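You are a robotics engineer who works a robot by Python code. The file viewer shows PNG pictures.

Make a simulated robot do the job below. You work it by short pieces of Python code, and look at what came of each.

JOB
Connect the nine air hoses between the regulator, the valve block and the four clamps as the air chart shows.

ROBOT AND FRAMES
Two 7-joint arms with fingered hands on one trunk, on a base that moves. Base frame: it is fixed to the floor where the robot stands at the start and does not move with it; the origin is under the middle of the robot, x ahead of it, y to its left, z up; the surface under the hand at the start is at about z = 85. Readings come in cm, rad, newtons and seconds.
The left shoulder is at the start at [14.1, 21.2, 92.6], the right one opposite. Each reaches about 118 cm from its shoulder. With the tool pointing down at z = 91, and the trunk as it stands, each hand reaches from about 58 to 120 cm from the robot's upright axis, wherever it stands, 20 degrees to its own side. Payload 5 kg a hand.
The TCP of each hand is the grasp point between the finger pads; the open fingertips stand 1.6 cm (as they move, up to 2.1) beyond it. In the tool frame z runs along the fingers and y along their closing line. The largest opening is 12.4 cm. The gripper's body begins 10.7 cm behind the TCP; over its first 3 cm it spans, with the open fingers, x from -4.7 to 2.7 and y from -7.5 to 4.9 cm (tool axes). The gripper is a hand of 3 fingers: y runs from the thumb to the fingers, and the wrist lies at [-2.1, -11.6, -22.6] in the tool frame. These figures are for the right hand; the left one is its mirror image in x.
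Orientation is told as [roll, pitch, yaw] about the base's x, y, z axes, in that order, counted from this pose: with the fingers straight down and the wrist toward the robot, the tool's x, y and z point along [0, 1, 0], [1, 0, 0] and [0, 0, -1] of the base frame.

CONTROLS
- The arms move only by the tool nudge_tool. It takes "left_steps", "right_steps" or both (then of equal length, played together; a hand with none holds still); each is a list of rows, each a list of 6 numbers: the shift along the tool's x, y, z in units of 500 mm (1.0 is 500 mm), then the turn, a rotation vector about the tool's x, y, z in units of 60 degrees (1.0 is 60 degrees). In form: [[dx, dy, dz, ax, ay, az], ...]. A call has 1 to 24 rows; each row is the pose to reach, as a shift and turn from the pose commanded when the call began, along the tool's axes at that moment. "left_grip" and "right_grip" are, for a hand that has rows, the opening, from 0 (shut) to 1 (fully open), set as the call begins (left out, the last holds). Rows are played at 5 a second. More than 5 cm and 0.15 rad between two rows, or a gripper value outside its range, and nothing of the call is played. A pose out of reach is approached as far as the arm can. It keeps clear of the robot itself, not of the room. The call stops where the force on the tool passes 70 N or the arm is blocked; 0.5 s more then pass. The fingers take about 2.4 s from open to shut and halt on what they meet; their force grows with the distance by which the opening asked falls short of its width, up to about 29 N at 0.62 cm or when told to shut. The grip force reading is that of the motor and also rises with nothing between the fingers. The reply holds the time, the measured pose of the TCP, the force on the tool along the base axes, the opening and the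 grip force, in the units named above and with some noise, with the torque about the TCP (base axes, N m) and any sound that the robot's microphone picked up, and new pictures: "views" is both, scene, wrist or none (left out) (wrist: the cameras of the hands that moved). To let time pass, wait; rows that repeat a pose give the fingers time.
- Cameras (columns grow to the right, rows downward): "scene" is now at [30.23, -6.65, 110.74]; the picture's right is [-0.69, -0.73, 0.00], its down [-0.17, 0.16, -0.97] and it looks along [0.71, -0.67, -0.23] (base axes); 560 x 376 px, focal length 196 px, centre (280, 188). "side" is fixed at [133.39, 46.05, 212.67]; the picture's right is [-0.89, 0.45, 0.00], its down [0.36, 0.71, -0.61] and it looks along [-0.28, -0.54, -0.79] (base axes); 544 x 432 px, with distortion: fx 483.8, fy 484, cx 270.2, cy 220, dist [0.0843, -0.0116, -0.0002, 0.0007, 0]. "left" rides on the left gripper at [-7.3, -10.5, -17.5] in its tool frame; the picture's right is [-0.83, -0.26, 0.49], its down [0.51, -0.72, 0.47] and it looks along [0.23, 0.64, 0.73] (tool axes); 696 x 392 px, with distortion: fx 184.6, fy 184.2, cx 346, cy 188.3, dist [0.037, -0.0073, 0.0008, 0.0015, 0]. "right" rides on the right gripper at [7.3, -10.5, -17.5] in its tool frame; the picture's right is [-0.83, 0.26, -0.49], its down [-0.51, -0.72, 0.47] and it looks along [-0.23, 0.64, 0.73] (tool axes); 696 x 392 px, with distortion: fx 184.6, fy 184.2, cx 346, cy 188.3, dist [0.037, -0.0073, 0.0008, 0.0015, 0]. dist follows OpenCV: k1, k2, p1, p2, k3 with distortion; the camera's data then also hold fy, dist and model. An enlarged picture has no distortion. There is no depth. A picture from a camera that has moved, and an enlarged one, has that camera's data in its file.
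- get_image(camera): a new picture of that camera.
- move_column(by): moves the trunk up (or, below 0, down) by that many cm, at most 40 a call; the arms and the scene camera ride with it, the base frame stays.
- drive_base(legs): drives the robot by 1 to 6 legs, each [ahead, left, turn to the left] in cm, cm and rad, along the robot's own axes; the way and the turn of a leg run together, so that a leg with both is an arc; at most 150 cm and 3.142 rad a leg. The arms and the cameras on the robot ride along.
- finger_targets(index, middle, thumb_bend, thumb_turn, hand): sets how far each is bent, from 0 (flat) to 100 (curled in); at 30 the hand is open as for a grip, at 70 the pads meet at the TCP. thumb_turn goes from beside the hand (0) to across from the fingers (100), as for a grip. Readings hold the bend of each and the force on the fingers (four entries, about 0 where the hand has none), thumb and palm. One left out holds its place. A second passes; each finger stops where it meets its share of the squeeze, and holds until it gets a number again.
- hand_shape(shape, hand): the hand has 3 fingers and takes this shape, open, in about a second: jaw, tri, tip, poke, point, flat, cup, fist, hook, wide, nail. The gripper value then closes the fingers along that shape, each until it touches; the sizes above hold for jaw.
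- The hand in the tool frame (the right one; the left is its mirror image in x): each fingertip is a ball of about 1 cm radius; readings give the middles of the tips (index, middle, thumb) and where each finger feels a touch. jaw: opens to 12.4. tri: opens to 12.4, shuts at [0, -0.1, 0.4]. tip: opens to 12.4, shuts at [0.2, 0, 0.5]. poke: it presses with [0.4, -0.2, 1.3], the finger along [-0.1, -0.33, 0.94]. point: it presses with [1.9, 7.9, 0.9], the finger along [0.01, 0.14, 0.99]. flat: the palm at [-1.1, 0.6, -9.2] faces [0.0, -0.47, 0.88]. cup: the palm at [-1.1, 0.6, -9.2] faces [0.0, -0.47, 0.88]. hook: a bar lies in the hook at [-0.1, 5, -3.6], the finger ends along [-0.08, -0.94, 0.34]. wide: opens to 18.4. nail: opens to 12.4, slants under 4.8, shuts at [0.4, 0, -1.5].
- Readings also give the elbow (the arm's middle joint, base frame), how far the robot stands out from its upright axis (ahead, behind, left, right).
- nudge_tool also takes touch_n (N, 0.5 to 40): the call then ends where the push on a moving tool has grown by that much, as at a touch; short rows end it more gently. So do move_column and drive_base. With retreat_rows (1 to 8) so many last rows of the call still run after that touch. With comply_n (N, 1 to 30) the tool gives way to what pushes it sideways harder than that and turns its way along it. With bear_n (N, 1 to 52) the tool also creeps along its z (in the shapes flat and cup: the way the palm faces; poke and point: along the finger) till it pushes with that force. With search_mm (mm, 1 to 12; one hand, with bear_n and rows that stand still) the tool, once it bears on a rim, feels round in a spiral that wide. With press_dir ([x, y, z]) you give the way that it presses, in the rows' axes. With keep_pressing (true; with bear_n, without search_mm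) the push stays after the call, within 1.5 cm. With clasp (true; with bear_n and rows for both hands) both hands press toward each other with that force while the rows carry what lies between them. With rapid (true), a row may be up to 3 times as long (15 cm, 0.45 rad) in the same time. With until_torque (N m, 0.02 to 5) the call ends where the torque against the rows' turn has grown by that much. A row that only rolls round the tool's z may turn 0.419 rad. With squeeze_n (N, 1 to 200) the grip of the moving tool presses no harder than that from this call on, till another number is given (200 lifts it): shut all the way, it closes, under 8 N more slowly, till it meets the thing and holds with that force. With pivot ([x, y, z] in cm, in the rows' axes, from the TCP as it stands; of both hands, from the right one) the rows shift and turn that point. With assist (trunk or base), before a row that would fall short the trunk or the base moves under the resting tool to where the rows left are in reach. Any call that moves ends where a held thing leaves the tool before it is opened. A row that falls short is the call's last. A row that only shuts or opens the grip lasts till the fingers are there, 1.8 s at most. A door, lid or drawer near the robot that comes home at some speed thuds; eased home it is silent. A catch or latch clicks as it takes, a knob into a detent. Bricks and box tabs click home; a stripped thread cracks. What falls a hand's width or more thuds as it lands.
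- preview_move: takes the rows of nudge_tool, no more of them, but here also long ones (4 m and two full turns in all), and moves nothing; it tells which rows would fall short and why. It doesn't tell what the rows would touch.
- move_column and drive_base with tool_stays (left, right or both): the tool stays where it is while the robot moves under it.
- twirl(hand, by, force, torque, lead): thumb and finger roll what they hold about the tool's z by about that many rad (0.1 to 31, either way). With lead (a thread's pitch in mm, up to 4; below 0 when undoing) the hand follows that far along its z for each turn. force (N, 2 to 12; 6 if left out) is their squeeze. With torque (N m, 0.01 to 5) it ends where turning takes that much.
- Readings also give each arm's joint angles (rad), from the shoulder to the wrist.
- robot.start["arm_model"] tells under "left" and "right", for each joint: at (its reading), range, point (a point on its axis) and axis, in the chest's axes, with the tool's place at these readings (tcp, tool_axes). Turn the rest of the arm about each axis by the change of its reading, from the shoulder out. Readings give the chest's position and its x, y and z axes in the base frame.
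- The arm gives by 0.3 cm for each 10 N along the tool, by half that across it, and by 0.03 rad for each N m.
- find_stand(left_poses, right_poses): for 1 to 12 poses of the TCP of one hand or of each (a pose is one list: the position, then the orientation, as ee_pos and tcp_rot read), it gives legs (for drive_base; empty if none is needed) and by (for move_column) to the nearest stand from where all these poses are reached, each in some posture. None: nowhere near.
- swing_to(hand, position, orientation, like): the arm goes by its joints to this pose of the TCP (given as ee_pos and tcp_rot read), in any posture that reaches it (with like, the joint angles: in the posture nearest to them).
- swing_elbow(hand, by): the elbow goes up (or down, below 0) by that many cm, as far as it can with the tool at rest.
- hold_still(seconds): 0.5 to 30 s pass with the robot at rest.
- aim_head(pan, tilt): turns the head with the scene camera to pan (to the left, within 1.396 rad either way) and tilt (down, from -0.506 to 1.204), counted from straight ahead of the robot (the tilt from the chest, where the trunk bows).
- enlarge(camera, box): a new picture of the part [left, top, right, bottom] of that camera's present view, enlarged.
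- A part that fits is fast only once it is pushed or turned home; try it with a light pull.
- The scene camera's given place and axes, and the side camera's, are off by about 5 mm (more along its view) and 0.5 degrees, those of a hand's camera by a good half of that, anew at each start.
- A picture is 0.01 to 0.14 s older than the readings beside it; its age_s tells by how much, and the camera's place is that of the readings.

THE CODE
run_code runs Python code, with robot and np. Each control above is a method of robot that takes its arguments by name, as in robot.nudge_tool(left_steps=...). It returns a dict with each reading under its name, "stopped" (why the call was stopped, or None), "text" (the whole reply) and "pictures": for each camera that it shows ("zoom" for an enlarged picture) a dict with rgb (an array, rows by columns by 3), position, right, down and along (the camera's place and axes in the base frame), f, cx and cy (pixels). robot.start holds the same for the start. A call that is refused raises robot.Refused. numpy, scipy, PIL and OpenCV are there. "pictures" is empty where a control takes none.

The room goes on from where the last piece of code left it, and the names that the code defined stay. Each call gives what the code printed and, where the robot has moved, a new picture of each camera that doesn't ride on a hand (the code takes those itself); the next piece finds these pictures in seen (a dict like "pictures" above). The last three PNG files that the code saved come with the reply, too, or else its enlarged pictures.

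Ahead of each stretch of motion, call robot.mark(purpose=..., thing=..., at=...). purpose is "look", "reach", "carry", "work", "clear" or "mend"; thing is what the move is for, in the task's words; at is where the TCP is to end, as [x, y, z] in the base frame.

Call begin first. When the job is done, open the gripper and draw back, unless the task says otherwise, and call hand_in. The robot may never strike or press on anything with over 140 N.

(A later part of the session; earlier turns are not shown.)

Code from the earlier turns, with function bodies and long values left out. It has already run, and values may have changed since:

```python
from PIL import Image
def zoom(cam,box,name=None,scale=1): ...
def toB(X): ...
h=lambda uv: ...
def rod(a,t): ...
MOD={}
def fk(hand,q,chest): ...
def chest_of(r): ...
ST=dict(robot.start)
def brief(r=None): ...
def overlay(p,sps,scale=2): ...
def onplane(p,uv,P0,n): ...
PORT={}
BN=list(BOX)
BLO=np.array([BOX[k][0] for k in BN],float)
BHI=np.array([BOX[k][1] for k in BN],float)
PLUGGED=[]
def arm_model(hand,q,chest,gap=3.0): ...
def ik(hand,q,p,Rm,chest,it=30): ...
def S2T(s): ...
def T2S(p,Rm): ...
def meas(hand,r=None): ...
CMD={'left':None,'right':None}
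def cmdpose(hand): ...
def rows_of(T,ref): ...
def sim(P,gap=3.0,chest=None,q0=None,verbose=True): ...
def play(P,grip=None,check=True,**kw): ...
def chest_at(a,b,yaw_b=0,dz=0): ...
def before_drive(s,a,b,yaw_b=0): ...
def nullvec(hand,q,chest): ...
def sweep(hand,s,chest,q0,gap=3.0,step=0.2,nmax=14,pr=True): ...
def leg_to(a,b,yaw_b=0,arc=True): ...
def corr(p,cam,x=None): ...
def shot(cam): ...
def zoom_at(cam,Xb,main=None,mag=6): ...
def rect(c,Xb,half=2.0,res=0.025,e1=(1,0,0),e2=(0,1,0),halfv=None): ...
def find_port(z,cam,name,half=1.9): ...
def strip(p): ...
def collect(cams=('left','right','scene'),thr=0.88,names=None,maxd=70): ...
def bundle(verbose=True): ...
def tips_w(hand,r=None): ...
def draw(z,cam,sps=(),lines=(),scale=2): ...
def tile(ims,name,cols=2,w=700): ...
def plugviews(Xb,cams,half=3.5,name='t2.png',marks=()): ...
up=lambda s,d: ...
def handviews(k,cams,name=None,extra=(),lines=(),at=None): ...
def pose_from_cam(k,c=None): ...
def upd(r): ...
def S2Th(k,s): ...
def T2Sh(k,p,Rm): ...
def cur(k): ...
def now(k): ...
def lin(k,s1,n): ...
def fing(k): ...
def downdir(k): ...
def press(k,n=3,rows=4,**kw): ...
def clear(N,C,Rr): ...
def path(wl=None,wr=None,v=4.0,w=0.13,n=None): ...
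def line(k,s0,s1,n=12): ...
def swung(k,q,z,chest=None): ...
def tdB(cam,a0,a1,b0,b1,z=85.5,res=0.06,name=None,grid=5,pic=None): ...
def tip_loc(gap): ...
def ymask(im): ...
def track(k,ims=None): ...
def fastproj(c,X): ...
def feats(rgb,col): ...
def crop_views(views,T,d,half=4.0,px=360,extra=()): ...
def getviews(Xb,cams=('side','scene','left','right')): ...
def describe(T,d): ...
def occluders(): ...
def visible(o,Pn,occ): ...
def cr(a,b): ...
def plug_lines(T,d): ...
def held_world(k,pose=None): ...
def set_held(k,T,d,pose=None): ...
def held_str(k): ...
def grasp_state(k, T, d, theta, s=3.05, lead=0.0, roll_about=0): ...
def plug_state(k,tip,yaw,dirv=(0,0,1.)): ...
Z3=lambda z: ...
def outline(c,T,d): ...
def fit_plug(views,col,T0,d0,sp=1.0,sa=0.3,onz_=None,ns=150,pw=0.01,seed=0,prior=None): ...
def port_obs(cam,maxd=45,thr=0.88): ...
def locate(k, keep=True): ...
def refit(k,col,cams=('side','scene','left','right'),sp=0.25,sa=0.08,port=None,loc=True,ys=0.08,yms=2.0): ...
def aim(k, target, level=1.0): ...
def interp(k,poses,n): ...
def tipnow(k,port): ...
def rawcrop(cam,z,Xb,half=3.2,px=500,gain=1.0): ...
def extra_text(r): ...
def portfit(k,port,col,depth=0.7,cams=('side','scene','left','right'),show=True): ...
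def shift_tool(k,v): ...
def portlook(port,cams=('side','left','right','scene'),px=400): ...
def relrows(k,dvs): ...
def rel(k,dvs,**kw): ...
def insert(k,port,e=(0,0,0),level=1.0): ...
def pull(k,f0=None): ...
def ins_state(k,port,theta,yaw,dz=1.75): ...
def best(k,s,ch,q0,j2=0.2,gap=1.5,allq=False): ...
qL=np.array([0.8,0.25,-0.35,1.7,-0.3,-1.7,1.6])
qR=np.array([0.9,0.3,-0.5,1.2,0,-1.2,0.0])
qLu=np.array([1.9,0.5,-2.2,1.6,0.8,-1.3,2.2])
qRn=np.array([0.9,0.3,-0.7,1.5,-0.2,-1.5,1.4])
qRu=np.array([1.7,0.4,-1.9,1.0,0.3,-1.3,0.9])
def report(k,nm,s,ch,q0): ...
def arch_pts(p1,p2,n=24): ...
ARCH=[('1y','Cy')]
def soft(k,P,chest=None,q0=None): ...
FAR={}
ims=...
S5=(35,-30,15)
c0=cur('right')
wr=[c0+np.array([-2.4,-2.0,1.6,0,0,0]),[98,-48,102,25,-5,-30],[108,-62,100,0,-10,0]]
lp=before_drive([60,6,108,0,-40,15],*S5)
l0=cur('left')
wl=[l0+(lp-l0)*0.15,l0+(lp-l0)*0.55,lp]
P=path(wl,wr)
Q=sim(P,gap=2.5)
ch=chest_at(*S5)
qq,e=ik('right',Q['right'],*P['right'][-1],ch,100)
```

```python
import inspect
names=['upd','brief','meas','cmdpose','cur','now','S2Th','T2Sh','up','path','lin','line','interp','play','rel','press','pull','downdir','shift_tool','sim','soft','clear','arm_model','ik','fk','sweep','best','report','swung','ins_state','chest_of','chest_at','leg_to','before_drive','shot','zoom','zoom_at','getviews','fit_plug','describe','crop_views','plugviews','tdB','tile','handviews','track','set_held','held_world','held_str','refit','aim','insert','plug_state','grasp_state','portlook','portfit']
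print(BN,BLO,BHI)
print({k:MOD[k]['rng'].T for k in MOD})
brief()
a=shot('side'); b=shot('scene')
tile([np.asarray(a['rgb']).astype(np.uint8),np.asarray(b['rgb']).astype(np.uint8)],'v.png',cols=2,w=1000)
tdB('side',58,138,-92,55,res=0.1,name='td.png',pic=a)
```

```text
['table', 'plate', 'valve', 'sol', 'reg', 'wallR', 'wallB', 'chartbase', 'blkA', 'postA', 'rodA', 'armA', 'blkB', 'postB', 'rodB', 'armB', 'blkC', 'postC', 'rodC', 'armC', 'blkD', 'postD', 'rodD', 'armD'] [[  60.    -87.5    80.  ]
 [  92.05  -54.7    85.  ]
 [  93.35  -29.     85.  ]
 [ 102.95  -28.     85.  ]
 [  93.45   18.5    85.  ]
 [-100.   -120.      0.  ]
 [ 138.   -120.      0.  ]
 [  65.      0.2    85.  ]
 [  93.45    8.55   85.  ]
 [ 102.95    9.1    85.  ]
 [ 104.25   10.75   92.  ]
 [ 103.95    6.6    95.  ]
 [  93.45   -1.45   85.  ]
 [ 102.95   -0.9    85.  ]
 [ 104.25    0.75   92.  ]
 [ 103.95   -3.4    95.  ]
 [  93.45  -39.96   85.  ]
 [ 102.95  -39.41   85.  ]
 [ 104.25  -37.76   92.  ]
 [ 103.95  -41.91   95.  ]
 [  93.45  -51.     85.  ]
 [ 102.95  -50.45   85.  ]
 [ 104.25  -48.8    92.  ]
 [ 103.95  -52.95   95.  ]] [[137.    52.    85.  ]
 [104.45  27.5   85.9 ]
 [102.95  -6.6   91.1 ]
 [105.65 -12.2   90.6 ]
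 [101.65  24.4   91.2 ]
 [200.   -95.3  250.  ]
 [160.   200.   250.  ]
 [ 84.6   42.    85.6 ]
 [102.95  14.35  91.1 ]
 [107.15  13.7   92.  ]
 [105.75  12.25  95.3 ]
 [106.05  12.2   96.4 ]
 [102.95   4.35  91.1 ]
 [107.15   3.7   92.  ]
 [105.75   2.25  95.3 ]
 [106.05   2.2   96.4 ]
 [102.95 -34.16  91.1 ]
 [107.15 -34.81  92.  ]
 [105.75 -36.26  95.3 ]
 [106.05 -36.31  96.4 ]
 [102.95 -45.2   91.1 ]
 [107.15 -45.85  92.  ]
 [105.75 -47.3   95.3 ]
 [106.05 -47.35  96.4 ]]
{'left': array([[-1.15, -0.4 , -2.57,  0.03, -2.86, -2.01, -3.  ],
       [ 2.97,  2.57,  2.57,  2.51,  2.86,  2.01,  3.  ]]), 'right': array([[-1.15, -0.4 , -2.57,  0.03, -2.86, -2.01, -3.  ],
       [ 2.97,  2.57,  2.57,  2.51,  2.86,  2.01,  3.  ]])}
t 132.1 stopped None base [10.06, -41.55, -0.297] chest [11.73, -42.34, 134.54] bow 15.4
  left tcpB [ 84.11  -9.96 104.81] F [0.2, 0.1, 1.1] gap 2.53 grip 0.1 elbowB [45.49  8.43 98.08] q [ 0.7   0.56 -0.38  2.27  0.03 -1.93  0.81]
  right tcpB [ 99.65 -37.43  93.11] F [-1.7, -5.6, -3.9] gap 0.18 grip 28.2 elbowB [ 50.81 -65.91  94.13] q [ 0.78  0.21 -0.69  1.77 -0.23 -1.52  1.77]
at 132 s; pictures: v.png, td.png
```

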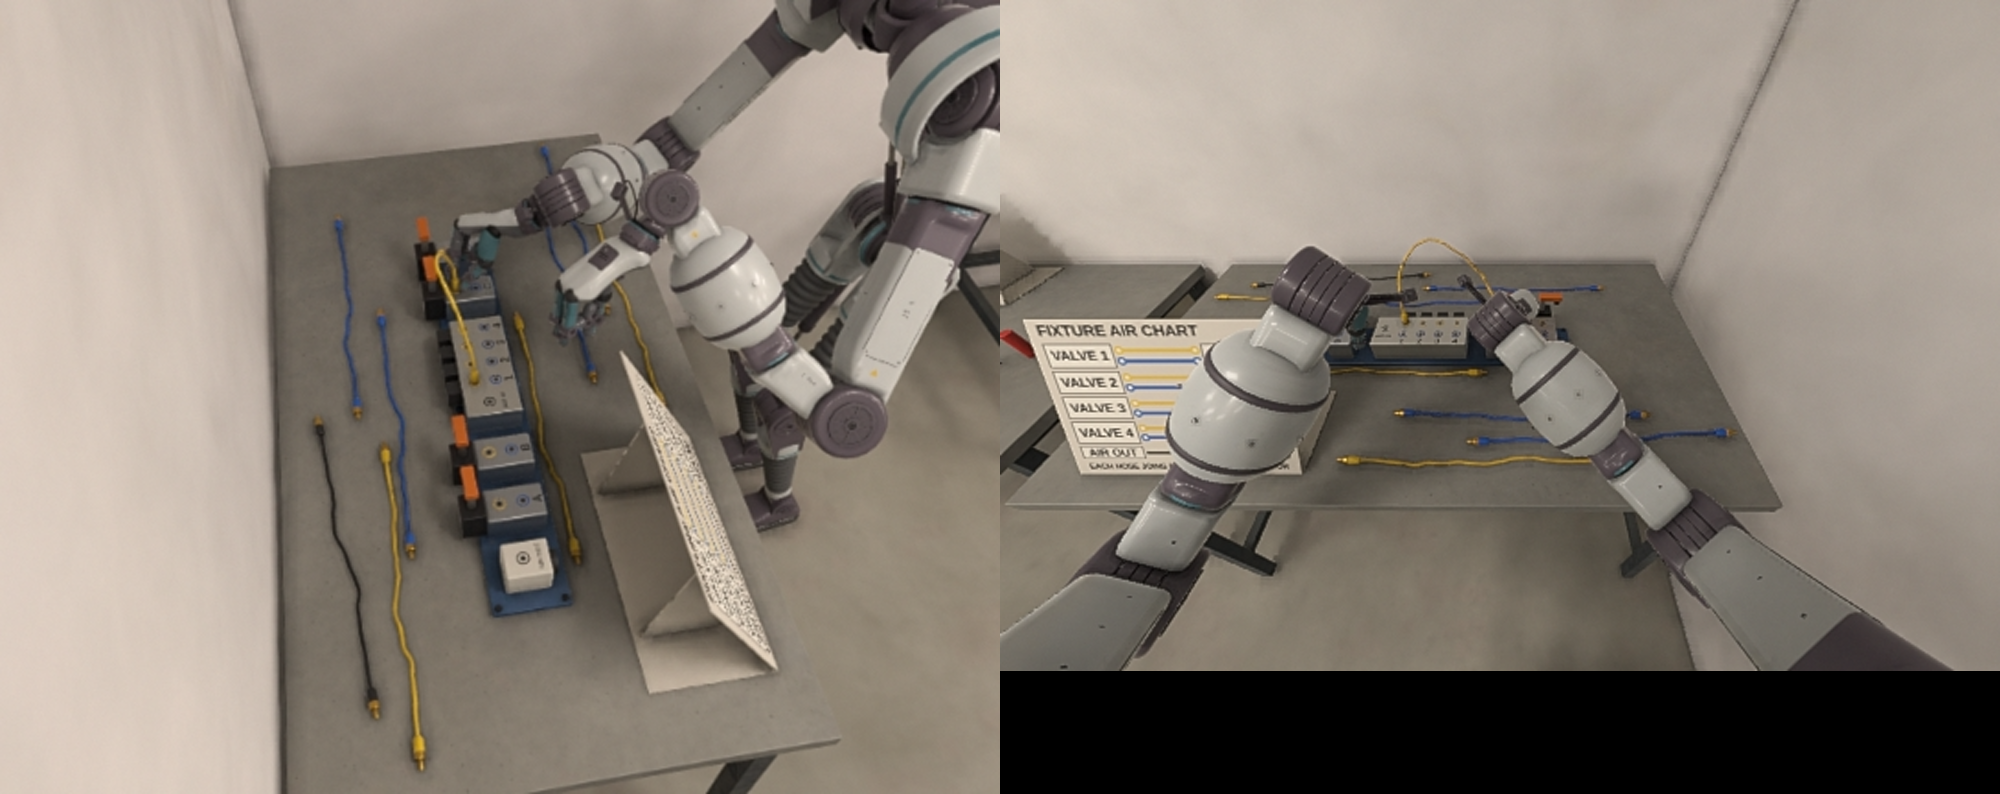

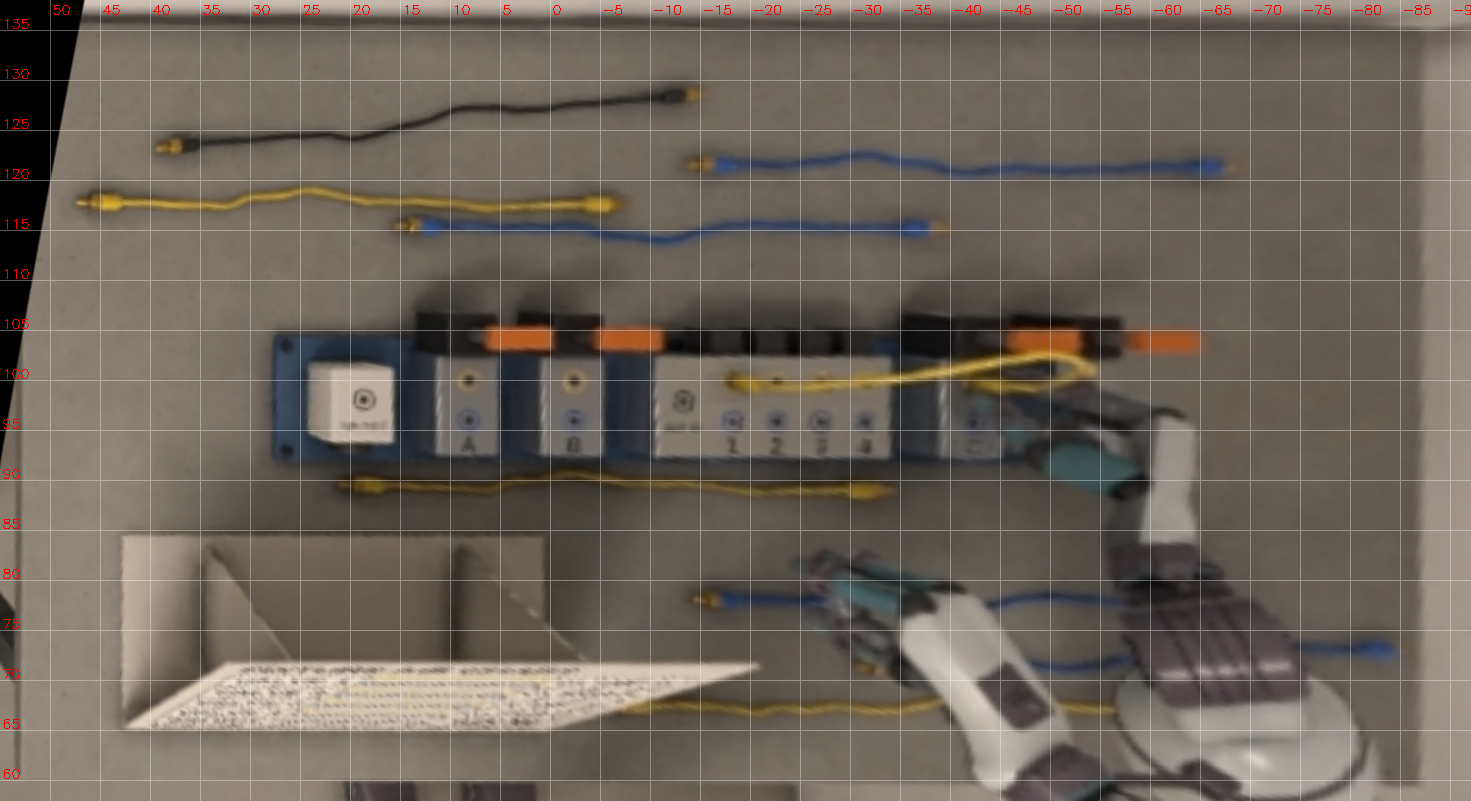

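```python
import time
t0=time.time()
q0L=np.array(ST['left_joint angles'],float)
print('shoulders',[toB(fk(k,np.array(ST[k+'_joint angles']),chest_of(ST))[2][1]) for k in('left','right')])
print({k:v for k,v in ST.items() if 'stands' in k or 'out' in k})
def track_ik(k,s0,s1,ch,q0,n=6):
    q=np.array(q0,float)
    for u in np.linspace(0,1,n+1):
        q,e=ik(k,q,*S2T(np.array(s0)+(np.array(s1)-np.array(s0))*u),ch,40)
    return q,e
for port in ('By','Ay','OUT'):
  for th in (55,):
    for yaw in (90,110,130,150):
        s=ins_state('left',port,th,yaw); res=[]
        for st in [(22,-37,0),(30,-37,0),(30,-45,15),(34,-37,15),(34,-45,30)]:
            ch=chest_at(*st); q,e=track_ik('left',[84,-10,104.5,5,-10,25],s,ch,q0L)
            o=best('left',s,ch,q)
            if not o: res.append('none'); continue
            x=max(o,key=lambda x:min(x[0],3)+min(x[4],0.2)*5)
            res.append('ch%.0f n%.1f(%s/%s) lim%.2f el%s'%(x[0],x[1][0],x[1][1],x[1][2],x[4],np.round(x[3]).astype(int)))
        print(port,th,yaw,' | '.join(res))
print(time.time()-t0)
```

```text
shoulders [array([ 25.49, -15.86, 134.02]), array([ 25.64, -58.2 , 134.  ])]
{'stands out': [80.3, 26.0, 54.3, 37.2], "left joints allow a turn about the tool's z of": [4.538, -1.396], "right joints allow a turn about the tool's z of": [1.396, -6.283]}
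By 55 90 ch0 n0.4(fa14/CHART) lim0.43 el[46 -5 92] | ch0 n0.5(fa14/CHART) lim0.39 el[47 -6 89] | ch1 n0.9(fa14/CHART) lim0.47 el[45 -7 93] | ch-1 n-1.2(fa19/CHART) lim0.35 el[47 -1 91] | ch0 n0.3(fa14/CHART) lim0.47 el[45 -5 94]
By 55 110 ch2 n1.1(ttip/postB) lim0.17 el[50 -5 94] | ch2 n1.1(ttip/postB) lim0.12 el[52 -5 91] | ch2 n1.1(ttip/postB) lim0.20 el[50 -6 95] | ch0 n0.2(fa19/CHART) lim0.08 el[52 -1 93] | ch0 n0.3(fa19/CHART) lim0.18 el[50 -1 99]
By 55 130 none | none | none | none | none
By 55 150 none | none | none | none | none
Ay 55 90 ch-3 n-2.6(fa8/CHART) lim0.12 el[ 54  22 133] | ch-2 n-2.3(fa8/CHART) lim0.04 el[ 58  25 134] | ch-2 n-2.1(fa8/CHART) lim0.14 el[ 53  17 135] | ch-2 n-2.2(fa8/CHART) lim0.03 el[ 58  25 135] | ch-1 n-1.3(fa8/CHART) lim0.05 el[ 55  14 139]
Ay 55 110 ch-4 n-4.0(fa19/CHART) lim0.33 el[49 -4 94] | ch-4 n-3.9(fa19/CHART) lim0.28 el[51 -5 91] | ch-2 n-2.4(fa14/CHART) lim0.01 el[ 57  15 132] | ch-6 n-5.8(fa19/CHART) lim0.24 el[50 -1 92] | ch-2 n-2.4(fa14/CHART) lim0.04 el[ 56  13 131]
Ay 55 130 ch8 n0.6(ttip/postA) lim0.05 el[ 60 -30 103] | none | ch-2 n-1.9(fa19/CHART) lim0.12 el[54 -6 98] | none | ch-4 n-4.2(fa19/CHART) lim0.10 el[ 53  -1 102]
Ay 55 150 ch8 n0.2(tprox/armA) lim0.23 el[ 62 -22 103] | none | ch10 n0.2(tprox/armA) lim0.14 el[ 64 -26 102] | none | ch5 n0.2(tprox/armA) lim0.09 el[ 61 -15 101]
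OUT 55 90 ch-2 n-2.1(fa8/CHART) lim0.55 el[ 44  26 120] | ch-2 n-2.2(fa8/CHART) lim0.45 el[ 46  29 122] | ch-2 n-1.9(fa8/CHART) lim0.72 el[ 41  19 117] | ch-2 n-2.2(wr1/CHART) lim0.43 el[ 46  29 123] | ch-2 n-1.8(fa8/CHART) lim0.74 el[ 41  18 117]
OUT 55 110 ch-1 n-0.6(fa8/CHART) lim0.01 el[ 64 -31 109] | ch0 n0.1(fa14/CHART) lim0.00 el[ 66 -32 102] | ch-2 n-1.7(fa8/CHART) lim0.06 el[ 53  17 134] | ch-2 n-2.4(fa14/CHART) lim0.02 el[ 55  26 130] | ch-1 n-0.9(fa8/CHART) lim0.01 el[ 54  14 137]
OUT 55 130 ch3 n1.8(ttip/reg) lim0.01 el[ 67 -31 114] | ch3 n1.8(ttip/reg) lim0.03 el[ 67 -31 103] | ch2 n1.8(ttip/reg) lim0.04 el[ 65 -29 104] | ch-6 n-6.2(fa19/CHART) lim0.13 el[53  1 94] | ch-4 n-3.9(fa14/CHART) lim0.04 el[ 55  13 127]
OUT 55 150 ch3 n1.8(ttip/reg) lim0.20 el[ 65 -23 107] | none | ch3 n1.8(ttip/reg) lim0.19 el[ 65 -22 104] | none | ch3 n1.8(ttip/reg) lim0.01 el[ 65 -22 105]
8.94590139389038
at 132 s; pictures: none, as the robot has not moved
```

```python
t0=time.time()
def best2(k,s,ch,q0,j2=0.2):
    return [x for x in best(k,s,ch,q0) if x[2][1]>=j2]
stands=[(24,-50,0),(32,-50,0),(26,-50,15),(34,-52,15),(30,-55,30),(26,-46,-12)]
print(stands)
for port in ('By','Bb','Ay','Ab'):
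  for th in (55,72):
    for yaw in (80,95,110,120):
        s=ins_state('left',port,th,yaw); res=[]
        for st in stands:
            ch=chest_at(*st); q,e=track_ik('left',[84,-10,104.5,5,-10,25],s,ch,q0L)
            o=best2('left',s,ch,q)
            if not o: res.append('none'); continue
            x=max(o,key=lambda x:min(x[0],3)+min(x[4],0.2)*5)
            res.append('ch%.1f n%.1f l%.2f %s'%(x[0],x[1][0],x[4],np.round(x[3]).astype(int)))
        print(port,th,yaw,' | '.join(res))
print(time.time()-t0)
```

```text
[(24, -50, 0), (32, -50, 0), (26, -50, 15), (34, -52, 15), (30, -55, 30), (26, -46, -12)]
By 55 80 ch1.0 n1.0 l0.66 [ 45 -16  91] | ch1.0 n1.0 l0.57 [ 46 -16  89] | ch1.0 n1.0 l0.63 [ 44 -13  93] | ch1.0 n1.0 l0.64 [ 45 -14  91] | ch1.7 n1.2 l0.14 [ 52   3 140] | ch1.0 n1.0 l0.58 [ 45 -12  90]
By 55 95 ch5.3 n1.5 l0.54 [ 47 -18  92] | ch5.0 n0.7 l0.48 [ 48 -17  89] | ch3.0 n1.5 l0.50 [ 45 -11  95] | ch4.6 n1.5 l0.50 [ 47 -16  91] | ch3.5 n1.5 l0.57 [ 44 -12  98] | ch3.8 n1.2 l0.45 [ 48 -14  90]
By 55 110 ch6.5 n1.1 l0.34 [ 50 -16  94] | ch7.8 n1.0 l0.33 [ 51 -19  90] | ch4.0 n1.1 l0.30 [ 48 -10  97] | ch5.6 n1.1 l0.30 [ 50 -14  93] | ch4.7 n1.1 l0.38 [ 47 -11 100] | ch6.4 n1.1 l0.29 [ 51 -15  91]
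By 55 120 ch8.0 n0.8 l0.24 [ 52 -17  95] | ch7.4 n0.8 l0.17 [ 53 -16  92] | ch5.5 n0.8 l0.20 [ 51 -12  98] | ch7.2 n0.8 l0.19 [ 52 -15  93] | ch4.7 n0.8 l0.25 [ 50 -10 103] | ch7.9 n0.8 l0.18 [ 53 -16  91]
By 72 80 ch2.7 n1.1 l0.42 [ 51 -17  94] | ch2.2 n1.1 l0.34 [ 52 -15  91] | ch3.7 n1.1 l0.18 [ 57   6 141] | ch2.5 n1.1 l0.28 [ 57  10 139] | ch3.4 n1.1 l0.32 [ 53   2 138] | ch2.7 n1.1 l0.35 [ 53 -17  91]
By 72 95 ch5.3 n1.5 l0.31 [ 53 -19  95] | ch4.9 n0.2 l0.23 [ 55 -17  92] | ch4.1 n1.5 l0.24 [ 59   4 139] | ch3.0 n1.5 l0.23 [ 53 -13  95] | ch3.7 n1.5 l0.38 [ 56   0 136] | ch5.4 n0.3 l0.25 [ 55 -18  92]
By 72 110 ch3.5 n1.1 l0.24 [ 61   6 135] | ch5.4 n0.7 l0.06 [ 57 -15  93] | ch3.9 n1.1 l0.28 [ 60   3 135] | ch4.0 n1.1 l0.19 [ 62   6 136] | ch3.5 n1.1 l0.43 [ 57  -1 131] | ch6.7 n0.6 l0.10 [ 57 -17  93]
By 72 120 ch7.4 n0.8 l0.08 [ 57 -18  98] | ch3.6 n0.8 l0.04 [ 65   9 133] | ch4.3 n0.8 l0.20 [ 61   2 133] | ch5.8 n0.8 l0.00 [ 58 -15  97] | ch3.9 n0.8 l0.35 [ 58  -3 130] | ch2.9 n0.8 l0.04 [ 65  10 132]
Bb 55 80 ch1.6 n1.6 l0.35 [ 46  15 129] | ch1.2 n1.2 l0.43 [ 46  17 124] | ch1.9 n1.9 l0.19 [ 49  12 135] | ch1.7 n1.7 l0.27 [ 48  14 132] | ch1.8 n1.8 l0.24 [ 46   7 136] | ch0.8 n0.8 l0.49 [ 41  13 108]
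Bb 55 95 ch4.7 n1.9 l0.51 [ 44 -18  90] | ch4.7 n1.6 l0.47 [ 45 -18  88] | ch3.8 n1.9 l0.47 [ 42 -11  93] | ch4.7 n1.9 l0.48 [ 44 -16  90] | ch4.4 n1.9 l0.54 [ 41 -12  96] | ch4.3 n1.9 l0.43 [ 44 -14  89]
Bb 55 110 ch6.4 n1.9 l0.31 [ 46 -15  92] | ch7.6 n0.4 l0.32 [ 48 -19  89] | ch5.7 n1.9 l0.31 [ 46 -13  94] | ch5.7 n1.9 l0.27 [ 47 -14  92] | ch5.0 n1.9 l0.34 [ 44 -11  99] | ch6.4 n1.0 l0.27 [ 48 -15  89]
Bb 55 120 ch7.7 n1.9 l0.20 [ 49 -16  93] | ch7.1 n1.5 l0.14 [ 50 -15  90] | ch5.4 n1.9 l0.16 [ 48 -11  96] | ch7.0 n1.9 l0.16 [ 49 -15  92] | ch6.1 n1.9 l0.22 [ 47 -12  99] | ch7.6 n1.2 l0.16 [ 50 -16  90]
Bb 72 80 ch2.9 n1.9 l0.38 [ 48 -16  92] | ch2.3 n1.9 l0.32 [ 49 -15  90] | ch3.4 n1.9 l0.22 [ 54   8 140] | ch2.6 n1.9 l0.33 [ 54  12 137] | ch3.5 n1.9 l0.36 [ 50   4 137] | ch2.8 n1.9 l0.33 [ 50 -16  90]
Bb 72 95 ch5.0 n1.9 l0.28 [ 50 -18  93] | ch4.4 n1.6 l0.20 [ 52 -17  90] | ch3.6 n1.9 l0.28 [ 56   7 139] | ch2.8 n1.9 l0.19 [ 50 -12  93] | ch3.5 n1.9 l0.42 [ 52   3 136] | ch4.9 n1.5 l0.22 [ 52 -18  90]
Bb 72 110 ch5.4 n1.9 l0.11 [ 52 -16  95] | ch6.4 n0.1 l0.08 [ 55 -19  91] | ch3.6 n1.9 l0.20 [ 58   5 137] | ch4.8 n1.9 l0.06 [ 53 -15  94] | ch3.4 n1.9 l0.34 [ 55   1 134] | ch6.3 n0.5 l0.08 [ 54 -18  91]
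Bb 72 120 ch6.3 n1.9 l0.03 [ 54 -17  96] | ch1.9 n1.9 l0.01 [ 62  11 132] | ch4.1 n1.9 l0.01 [ 53 -12  99] | none | ch3.7 n1.9 l0.26 [ 56  -1 132] | ch0.8 n0.8 l0.02 [ 62  12 130]
Ay 55 80 ch-1.9 n-1.9 l0.71 [ 43  15 121] | ch-2.0 n-2.0 l0.68 [ 43  17 121] | ch-1.9 n-1.9 l0.75 [ 42  13 120] | ch-1.9 n-1.9 l0.76 [ 42  14 120] | ch-1.7 n-1.7 l0.90 [ 41   7 119] | ch-2.1 n-2.1 l0.58 [ 45  19 123]
Ay 55 95 ch-1.3 n-1.3 l0.61 [ 50 -18  93] | ch-3.0 n-3.0 l0.59 [ 49 -14  91] | ch-1.9 n-1.9 l0.15 [ 52  10 136] | ch-2.5 n-2.5 l0.19 [ 51  13 133] | ch-1.3 n-1.3 l0.14 [ 53   2 139] | ch-2.4 n-2.4 l0.60 [ 50 -15  90]
Ay 55 110 ch-0.1 n-0.1 l0.51 [ 51 -15  94] | ch-0.1 n-0.1 l0.45 [ 52 -15  91] | ch-0.9 n-0.9 l0.02 [ 56   7 135] | ch-0.7 n-0.7 l0.46 [ 51 -14  93] | ch0.4 n0.4 l0.05 [ 56   0 138] | ch0.5 n0.5 l0.47 [ 53 -16  91]
Ay 55 120 ch1.8 n0.8 l0.41 [ 53 -16  95] | ch1.9 n0.6 l0.35 [ 54 -16  92] | ch-0.6 n-0.6 l0.36 [ 51 -11  99] | ch1.3 n0.8 l0.36 [ 53 -15  94] | ch0.7 n0.7 l0.01 [ 58  -2 136] | ch2.4 n0.5 l0.37 [ 55 -17  92]
Ay 72 80 ch1.4 n1.1 l0.38 [ 52  12 135] | ch0.7 n0.7 l0.58 [ 52  16 132] | ch2.5 n1.1 l0.15 [ 54   8 140] | ch2.0 n1.1 l0.27 [ 54  12 138] | ch2.4 n1.1 l0.14 [ 53   2 140] | ch0.2 n0.2 l0.73 [ 52  18 131]
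Ay 72 95 ch1.3 n1.3 l0.39 [ 55  10 135] | ch0.3 n0.3 l0.52 [ 55  15 133] | ch2.8 n1.4 l0.19 [ 56   6 139] | ch2.1 n1.4 l0.30 [ 57  10 137] | ch2.7 n1.4 l0.19 [ 55   0 138] | ch-0.3 n-0.3 l0.52 [ 55  17 131]
Ay 72 110 ch1.7 n1.0 l0.38 [ 58   8 135] | ch0.9 n0.9 l0.33 [ 59  13 133] | ch2.8 n1.0 l0.25 [ 59   4 137] | ch2.4 n1.0 l0.33 [ 59   9 136] | ch2.6 n1.0 l0.25 [ 58  -2 136] | ch2.0 n1.0 l0.31 [ 60 -20  94]
Ay 72 120 ch2.4 n0.8 l0.29 [ 60   6 134] | ch1.9 n0.8 l0.22 [ 61  12 132] | ch3.3 n0.8 l0.29 [ 60   3 136] | ch3.1 n0.8 l0.24 [ 61   7 135] | ch3.0 n0.8 l0.28 [ 59  -4 135] | ch3.6 n0.8 l0.24 [ 62 -20  96]
Ab 55 80 ch-4.7 n-4.7 l0.64 [ 45 -16  91] | ch-4.7 n-4.7 l0.61 [ 46 -16  89] | ch-4.8 n-4.8 l0.62 [ 43 -13  93] | ch-4.8 n-4.8 l0.66 [ 44 -14  91] | ch-4.8 n-4.8 l0.61 [ 42 -13  96] | ch-4.7 n-4.7 l0.61 [ 45 -14  89]
Ab 55 95 ch-2.0 n-2.0 l0.41 [ 44  15 124] | ch-2.0 n-2.0 l0.39 [ 45  17 123] | ch-2.0 n-2.0 l0.41 [ 44  14 124] | ch-2.0 n-2.0 l0.38 [ 44  15 125] | ch-2.0 n-2.0 l0.37 [ 44   8 130] | ch-2.0 n-2.0 l0.41 [ 45  19 121]
Ab 55 110 ch-0.2 n-0.2 l0.48 [ 48 -15  93] | ch-0.4 n-0.4 l0.43 [ 49 -15  90] | ch-0.9 n-0.9 l0.47 [ 46 -13  95] | ch-0.8 n-0.8 l0.44 [ 48 -14  92] | ch-1.3 n-1.3 l0.50 [ 44 -10  99] | ch0.1 n0.1 l0.45 [ 50 -17  90]
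Ab 55 120 ch1.1 n1.1 l0.38 [ 50 -16  94] | ch1.0 n1.0 l0.33 [ 51 -16  91] | ch-1.1 n-1.1 l0.32 [ 48 -10  97] | ch0.5 n0.5 l0.34 [ 50 -15  92] | ch-0.7 n-0.7 l0.39 [ 47 -12 100] | ch1.5 n1.4 l0.35 [ 52 -17  90]
Ab 72 80 ch-0.9 n-0.9 l0.73 [ 45  15 125] | ch-0.9 n-0.9 l0.68 [ 46  17 125] | ch-0.9 n-0.9 l0.76 [ 45  14 126] | ch-0.9 n-0.9 l0.72 [ 45  15 125] | ch-0.7 n-0.7 l0.85 [ 43   7 125] | ch-1.0 n-1.0 l0.67 [ 47  19 126]
Ab 72 95 ch0.9 n0.9 l0.47 [ 51  13 134] | ch0.4 n0.4 l0.52 [ 52  16 131] | ch1.9 n1.9 l0.25 [ 53   9 138] | ch1.4 n1.4 l0.36 [ 53  12 136] | ch1.9 n1.9 l0.23 [ 52   3 139] | ch0.2 n0.2 l0.50 [ 52  18 131]
Ab 72 110 ch0.7 n0.7 l0.36 [ 55  11 133] | ch-0.2 n-0.2 l0.33 [ 55  15 131] | ch2.1 n1.9 l0.30 [ 56   7 137] | ch1.4 n1.4 l0.31 [ 56  11 135] | ch3.1 n1.9 l0.16 [ 56  -1 139] | ch-0.7 n-0.7 l0.31 [ 55  16 130]
Ab 72 120 ch0.7 n0.7 l0.25 [ 56   9 133] | ch0.1 n0.1 l0.12 [ 57 -15  94] | ch1.9 n1.9 l0.26 [ 57   6 136] | ch1.3 n1.3 l0.21 [ 58  10 135] | ch2.9 n1.9 l0.20 [ 57  -2 138] | ch0.9 n0.9 l0.16 [ 58 -17  94]
28.59149718284607
at 132 s; pictures: none, as the robot has not moved
```

```python
t0=time.time()
stands=[(26,-50,0),(26,-50,-12),(32,-50,-12),(26,-48,-24),(32,-48,-24)]
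print(stands)
for port in ('Ay','Ab','OUT'):
  for th in (55,68):
    for yaw in (115,125,135,145):
        s=ins_state('left',port,th,yaw); res=[]
        for st in stands:
            ch=chest_at(*st); q,e=track_ik('left',[84,-10,104.5,5,-10,25],s,ch,q0L)
            o=[x for x in best2('left',s,ch,q) if x[3][2]<118]
            if not o: res.append('none'); continue
            x=max(o,key=lambda x:min(x[0],4)+min(x[4],0.15)*10)
            res.append('ch%.1f n%.1f l%.2f %s'%(x[0],x[1][0],x[4],np.round(x[3]).astype(int)))
        print(port,th,yaw,' | '.join(res))
print(time.time()-t0)
q0R=np.array(ST['right_joint angles'],float)
for port,yaw in (('IN',-30),('2y',-50),('4b',-50),('Dy',-50),('Cb',-50)):
    s=ins_state('right',port,55,yaw); res=[]
    for st in stands:
        ch=chest_at(*st); q,e=track_ik('right',now('right'),s,ch,q0R)
        o=best2('right',s,ch,q)
        if not o: res.append('none'); continue
        x=min(o,key=lambda x:x[2][1]); res.append('n%.1f %s l%.2f %s'%(x[1][0],x[1][1],x[4],np.round(x[3]).astype(int)))
    print(port,yaw,' | '.join(res))
```

```text
[(26, -50, 0), (26, -50, -12), (32, -50, -12), (26, -48, -24), (32, -48, -24)]
Ay 55 115 ch0.9 n0.9 l0.44 [ 52 -16  94] | ch2.2 n0.9 l0.46 [ 54 -19  92] | ch2.1 n-1.2 l0.42 [ 55 -18  90] | ch3.8 n-1.5 l0.50 [ 57 -23  90] | ch4.0 n-3.6 l0.47 [ 58 -23  89]
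Ay 55 125 ch2.8 n0.7 l0.35 [ 55 -17  95] | ch4.1 n0.7 l0.37 [ 56 -20  93] | ch3.9 n-1.6 l0.31 [ 57 -18  91] | ch6.9 n-1.1 l0.47 [ 60 -27  92] | ch5.6 n-3.2 l0.36 [ 59 -23  89]
Ay 55 135 ch4.3 n0.5 l0.25 [ 57 -18  97] | ch7.2 n0.5 l0.35 [ 60 -24  94] | ch7.3 n-0.9 l0.28 [ 61 -23  92] | ch7.8 n-0.1 l0.33 [ 62 -25  93] | ch7.5 n-2.3 l0.26 [ 62 -23  90]
Ay 55 145 ch5.7 n0.4 l0.17 [ 60 -18  99] | ch7.1 n0.4 l0.18 [ 62 -21  96] | ch8.6 n0.4 l0.18 [ 64 -22  93] | none | none
Ay 68 115 ch1.0 n0.9 l0.31 [ 57 -17  97] | ch3.6 n0.9 l0.38 [ 61 -23  95] | ch3.6 n-0.5 l0.31 [ 62 -22  92] | ch4.7 n0.5 l0.39 [ 63 -25  93] | ch5.2 n-1.8 l0.34 [ 64 -25  91]
Ay 68 125 ch2.6 n0.7 l0.23 [ 59 -18  98] | ch5.1 n0.7 l0.30 [ 63 -23  96] | ch5.2 n0.4 l0.23 [ 64 -22  93] | ch-5.8 n-5.8 l0.11 [ 57  10 117] | ch-6.7 n-6.7 l0.05 [ 57  11 114]
Ay 68 135 ch3.9 n0.5 l0.16 [ 62 -18 100] | ch6.2 n0.5 l0.21 [ 64 -23  98] | ch-4.0 n-4.0 l0.02 [ 60  10 117] | ch-4.7 n-4.7 l0.01 [ 59   9 115] | ch-3.6 n-3.6 l0.01 [ 60  12 118]
Ay 68 145 ch4.0 n0.1 l0.06 [ 63 -17 102] | none | none | none | none
Ab 55 115 ch0.4 n0.4 l0.42 [ 49 -16  92] | ch1.7 n1.5 l0.45 [ 51 -20  91] | ch1.5 n0.4 l0.41 [ 52 -19  89] | ch2.2 n-1.0 l0.49 [ 54 -24  89] | ch1.6 n-0.5 l0.40 [ 52 -19  88]
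Ab 55 125 ch1.8 n1.8 l0.32 [ 52 -17  93] | ch3.1 n0.9 l0.35 [ 53 -20  91] | ch2.9 n-0.9 l0.30 [ 54 -19  90] | ch4.5 n-1.4 l0.39 [ 56 -23  90] | ch2.8 n-1.9 l0.28 [ 55 -19  89]
Ab 55 135 ch3.2 n1.9 l0.22 [ 54 -17  95] | ch4.5 n0.6 l0.25 [ 56 -20  93] | ch4.3 n-1.7 l0.19 [ 57 -19  90] | ch6.7 n-1.2 l0.33 [ 59 -26  91] | ch6.3 n-3.4 l0.27 [ 59 -24  89]
Ab 55 145 ch4.5 n1.9 l0.13 [ 57 -18  96] | ch5.8 n1.5 l0.15 [ 59 -21  94] | ch6.9 n-1.1 l0.15 [ 61 -22  91] | none | none
Ab 68 115 ch-0.2 n-0.2 l0.27 [ 54 -17  95] | ch2.5 n0.9 l0.35 [ 58 -23  93] | ch2.3 n-1.7 l0.29 [ 59 -22  91] | ch3.7 n-0.9 l0.37 [ 61 -26  92] | ch2.2 n-3.0 l0.26 [ 60 -22  90]
Ab 68 125 ch1.2 n1.2 l0.19 [ 56 -18  96] | ch3.8 n1.5 l0.28 [ 60 -24  94] | ch3.1 n-1.0 l0.19 [ 60 -21  92] | ch-5.5 n-5.5 l0.11 [ 54  12 118] | ch-6.3 n-6.3 l0.05 [ 54  13 115]
Ab 68 135 ch2.5 n1.9 l0.12 [ 59 -18  97] | ch4.8 n1.9 l0.19 [ 62 -23  96] | ch-5.5 n-5.5 l0.00 [ 56  12 117] | ch-5.7 n-5.7 l0.01 [ 56  11 117] | none
Ab 68 145 none | none | none | none | none
OUT 55 115 ch-3.9 n-3.9 l0.44 [ 47  13 118] | ch-2.3 n-2.3 l0.61 [ 60 -23  94] | ch-3.4 n-3.4 l0.60 [ 58 -19  91] | ch-0.2 n-0.2 l0.62 [ 64 -27  94] | ch-1.2 n-2.5 l0.62 [ 63 -24  90]
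OUT 55 125 ch-3.3 n-3.3 l0.52 [ 56 -16  96] | ch-0.3 n-0.3 l0.62 [ 61 -23  95] | ch-1.2 n-1.2 l0.51 [ 60 -19  92] | ch1.6 n1.3 l0.63 [ 65 -27  95] | ch0.8 n-1.9 l0.57 [ 64 -23  91]
OUT 55 135 ch-1.6 n-1.6 l0.43 [ 58 -16  98] | ch1.6 n1.6 l0.54 [ 63 -23  97] | ch2.2 n0.5 l0.49 [ 64 -23  93] | ch4.4 n1.8 l0.62 [ 69 -29  97] | ch4.1 n-0.3 l0.56 [ 68 -27  93]
OUT 55 145 ch0.0 n0.0 l0.34 [ 61 -16 100] | ch3.4 n1.8 l0.45 [ 65 -22  98] | ch4.1 n1.8 l0.39 [ 66 -22  95] | ch6.7 n1.8 l0.61 [ 73 -31 101] | ch4.7 n0.1 l0.37 [ 67 -22  93]
OUT 68 115 ch-4.9 n-4.9 l0.46 [ 59 -15  98] | ch-1.9 n-1.9 l0.55 [ 64 -21  97] | ch-1.2 n-1.2 l0.48 [ 65 -21  94] | ch2.7 n1.8 l0.61 [ 76 -33 105] | ch1.8 n1.8 l0.62 [ 73 -28  96]
OUT 68 125 ch-3.2 n-3.2 l0.40 [ 61 -16 100] | ch0.8 n0.8 l0.57 [ 67 -25 100] | ch0.7 n0.7 l0.42 [ 67 -21  95] | ch5.2 n1.8 l0.60 [ 78 -34 108] | ch4.5 n1.8 l0.60 [ 77 -31  99]
OUT 68 135 ch-1.7 n-1.7 l0.33 [ 63 -16 102] | ch2.5 n1.8 l0.50 [ 69 -24 102] | ch2.3 n1.8 l0.35 [ 69 -21  97] | ch8.3 n1.8 l0.62 [ 82 -35 116] | ch6.5 n1.8 l0.61 [ 78 -31 101]
OUT 68 145 ch-0.4 n-0.4 l0.26 [ 65 -16 104] | ch3.6 n1.8 l0.42 [ 71 -24 104] | ch4.1 n1.8 l0.30 [ 71 -22  99] | ch-4.9 n-4.9 l0.04 [ 58   9 116] | ch-4.2 n-4.2 l0.03 [ 58  12 117]
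14.974358081817627
IN -30 none | none | none | none | none
2y -50 none | none | none | none | none
4b -50 none | none | none | none | none
Dy -50 n0.7 tip l0.45 [ 54 -79  93] | n-0.8 el2 l0.24 [ 70 -88 128] | n0.7 tip l0.40 [ 59 -84  97] | none | none
Cb -50 n1.1 tip l0.06 [ 77 -78 129] | none | none | none | none
at 132 s; pictures: none, as the robot has not moved
```

```python
z1=zoom('scene',[100,240,380,376]); z2=zoom('side',[340,60,544,330])
Image.fromarray(np.asarray(z1['rgb']).astype(np.uint8)).resize((1400,int(1400*z1['rgb'].shape[0]/z1['rgb'].shape[1]))).save('a.png')
Image.fromarray(np.asarray(z2['rgb']).astype(np.uint8)).resize((int(1000*z2['rgb'].shape[1]/z2['rgb'].shape[0]),1000)).save('b.png')
i1=tdB('side',-10,130,-100,80,z=0,res=0.2,grid=10,pic=shot('side')); i2=tdB('scene',30,170,-100,80,z=0,res=0.2,grid=10,pic=shot('scene'))
tile([i1,i2],'c.png',cols=2,w=900)
```

```text
at 132 s; pictures: a.png, b.png, c.png
```

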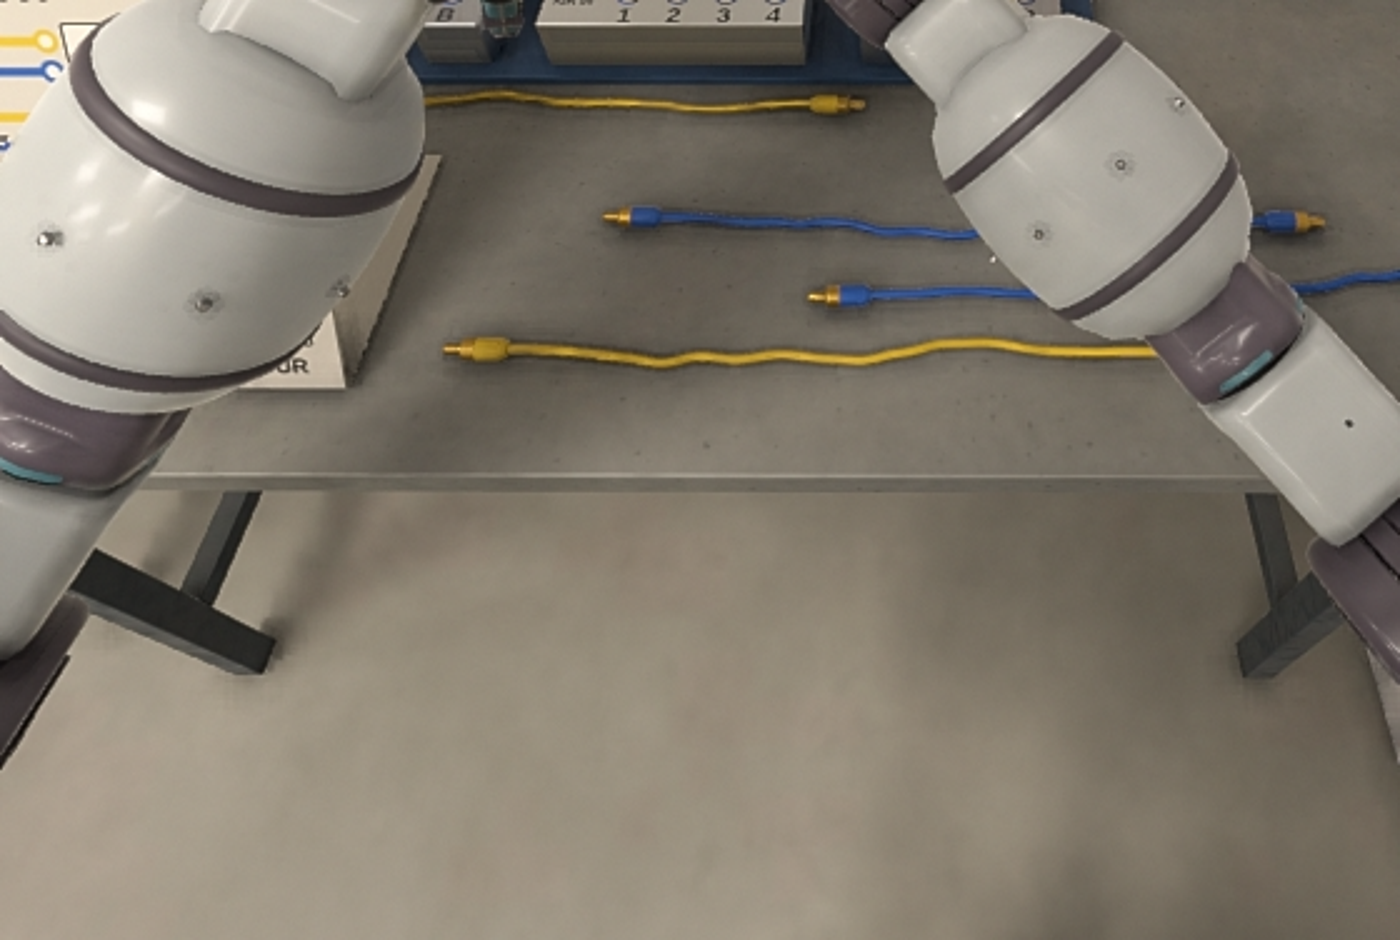

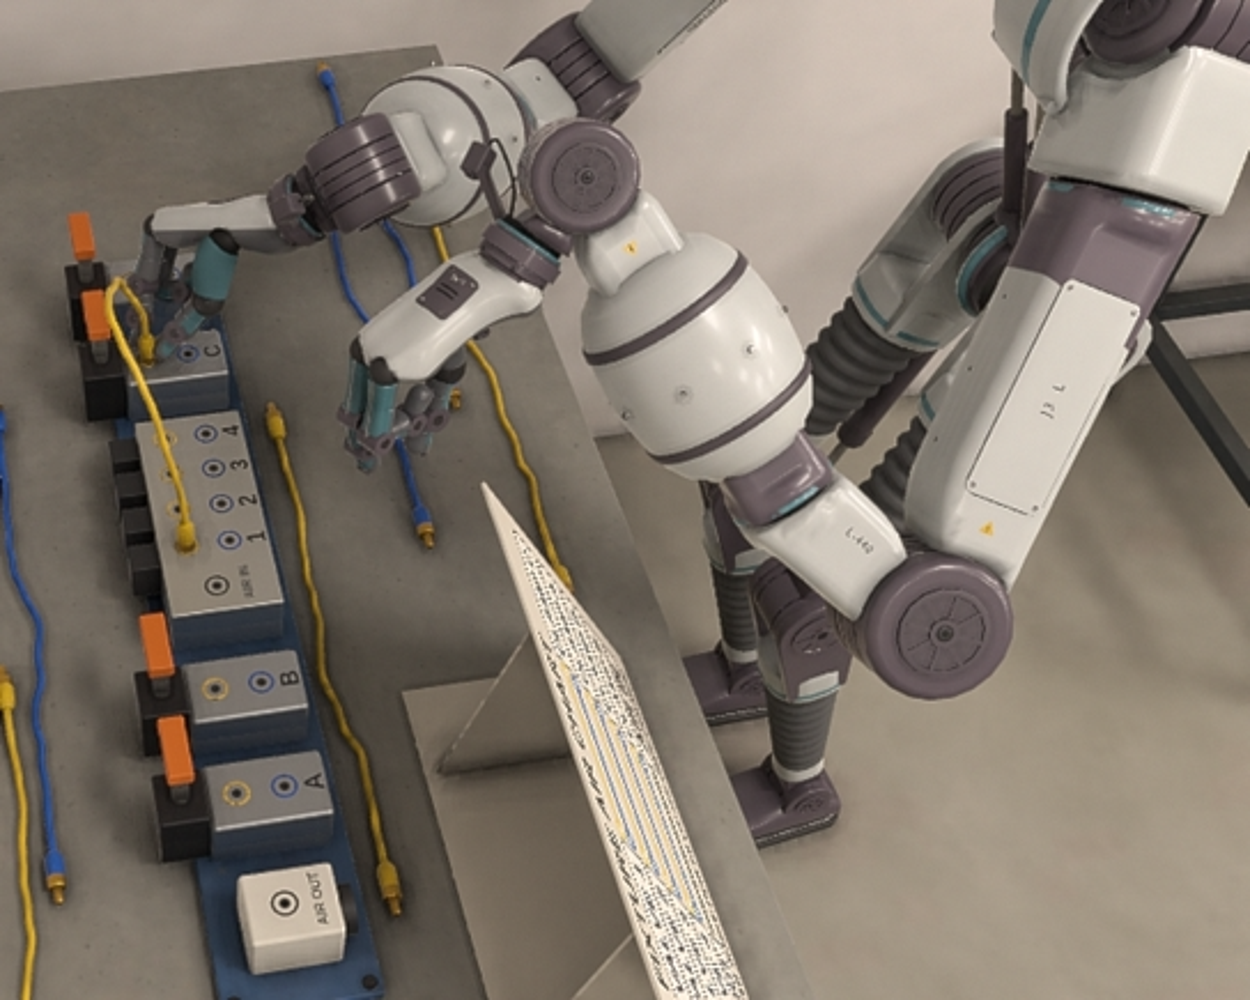

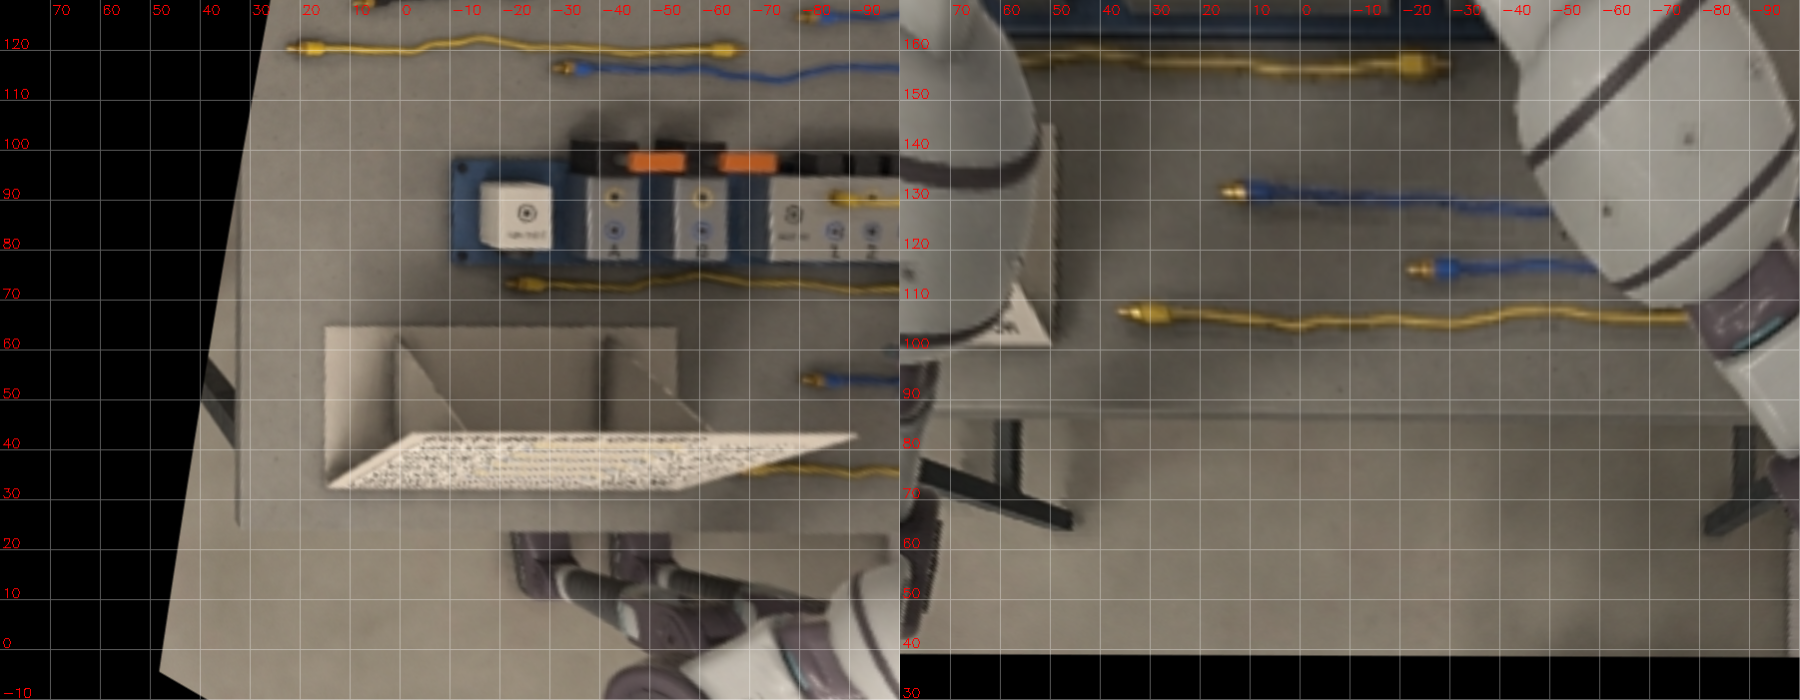

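```python
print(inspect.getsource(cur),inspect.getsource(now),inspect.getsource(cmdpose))
print(now('right'),now('left'))
s0=now('right')
qL=np.array(ST['left_joint angles']); ch=chest_of(ST)
for dq in ([-0.1,0,0,0.08,0,0.8,0],[-0.1,-0.1,0,0.08,0,0.9,-0.2],[-0.15,-0.15,0,0.1,0,1.0,-0.2]):
    q=qL+np.array(dq); p,Rm,pts,_=fk('left',q,ch); s=T2Sh('left',p,Rm)
    print(q,s,'S1',clear(*arm_model('left',q,ch)),'S5',clear(*arm_model('left',q,chest_at(35,-30,15))))
B3=FAR['B4R'][0]*0+FAR['B3R'][0]+3.05*FAR['B3R'][1]
w=[s0+np.array([-2.4,-2.0,1.6,0,0,0]),[99,-48,102,25,-5,-30],[110,-46,102,15,-3,-5],[B3[0],B3[1]-1.5,93,15,-3,0],[B3[0],B3[1],87.5,15,-3,0]]
P=path(wr=w); Q=sim(P,gap=2.5); soft('right',P)
print(robot.preview_move(right_steps=rows_of(P['right'][-24:],cmdpose('right')))['text'][:400])
P2={'right':line('right',w[-1],[115,-58,86,10,-3,0],8)+line('right',[115,-58,86,10,-3,0],[111.5,-78,86,-10,-3,-10],8)}
Q2=sim(P2,gap=1.5,q0=Q); soft('right',P2,q0=Q)
```

```text
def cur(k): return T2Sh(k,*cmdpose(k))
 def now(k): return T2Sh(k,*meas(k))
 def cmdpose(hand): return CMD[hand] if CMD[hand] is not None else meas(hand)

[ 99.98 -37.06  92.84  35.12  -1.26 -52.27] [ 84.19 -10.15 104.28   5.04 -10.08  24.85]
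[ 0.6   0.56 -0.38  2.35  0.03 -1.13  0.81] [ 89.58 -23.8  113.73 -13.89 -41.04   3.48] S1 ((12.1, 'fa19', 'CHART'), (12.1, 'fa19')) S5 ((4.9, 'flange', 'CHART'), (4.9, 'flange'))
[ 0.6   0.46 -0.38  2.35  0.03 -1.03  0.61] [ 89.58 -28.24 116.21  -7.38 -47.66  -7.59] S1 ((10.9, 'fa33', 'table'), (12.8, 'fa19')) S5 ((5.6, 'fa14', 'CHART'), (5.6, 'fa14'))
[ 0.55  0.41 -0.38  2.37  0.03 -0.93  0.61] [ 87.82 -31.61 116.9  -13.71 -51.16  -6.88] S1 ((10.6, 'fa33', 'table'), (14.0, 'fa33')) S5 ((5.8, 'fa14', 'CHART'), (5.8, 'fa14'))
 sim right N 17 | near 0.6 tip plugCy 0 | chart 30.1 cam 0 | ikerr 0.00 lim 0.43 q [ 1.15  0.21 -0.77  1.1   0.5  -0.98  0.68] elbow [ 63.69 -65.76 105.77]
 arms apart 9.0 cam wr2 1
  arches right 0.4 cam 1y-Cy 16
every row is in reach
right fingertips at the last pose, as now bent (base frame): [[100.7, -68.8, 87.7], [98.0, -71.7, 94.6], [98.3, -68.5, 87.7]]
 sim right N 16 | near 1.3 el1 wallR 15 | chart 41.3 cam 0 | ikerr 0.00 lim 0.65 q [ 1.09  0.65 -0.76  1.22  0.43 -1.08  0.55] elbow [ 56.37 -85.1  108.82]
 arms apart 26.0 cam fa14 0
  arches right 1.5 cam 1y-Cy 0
at 132 s; pictures: scene, side
```

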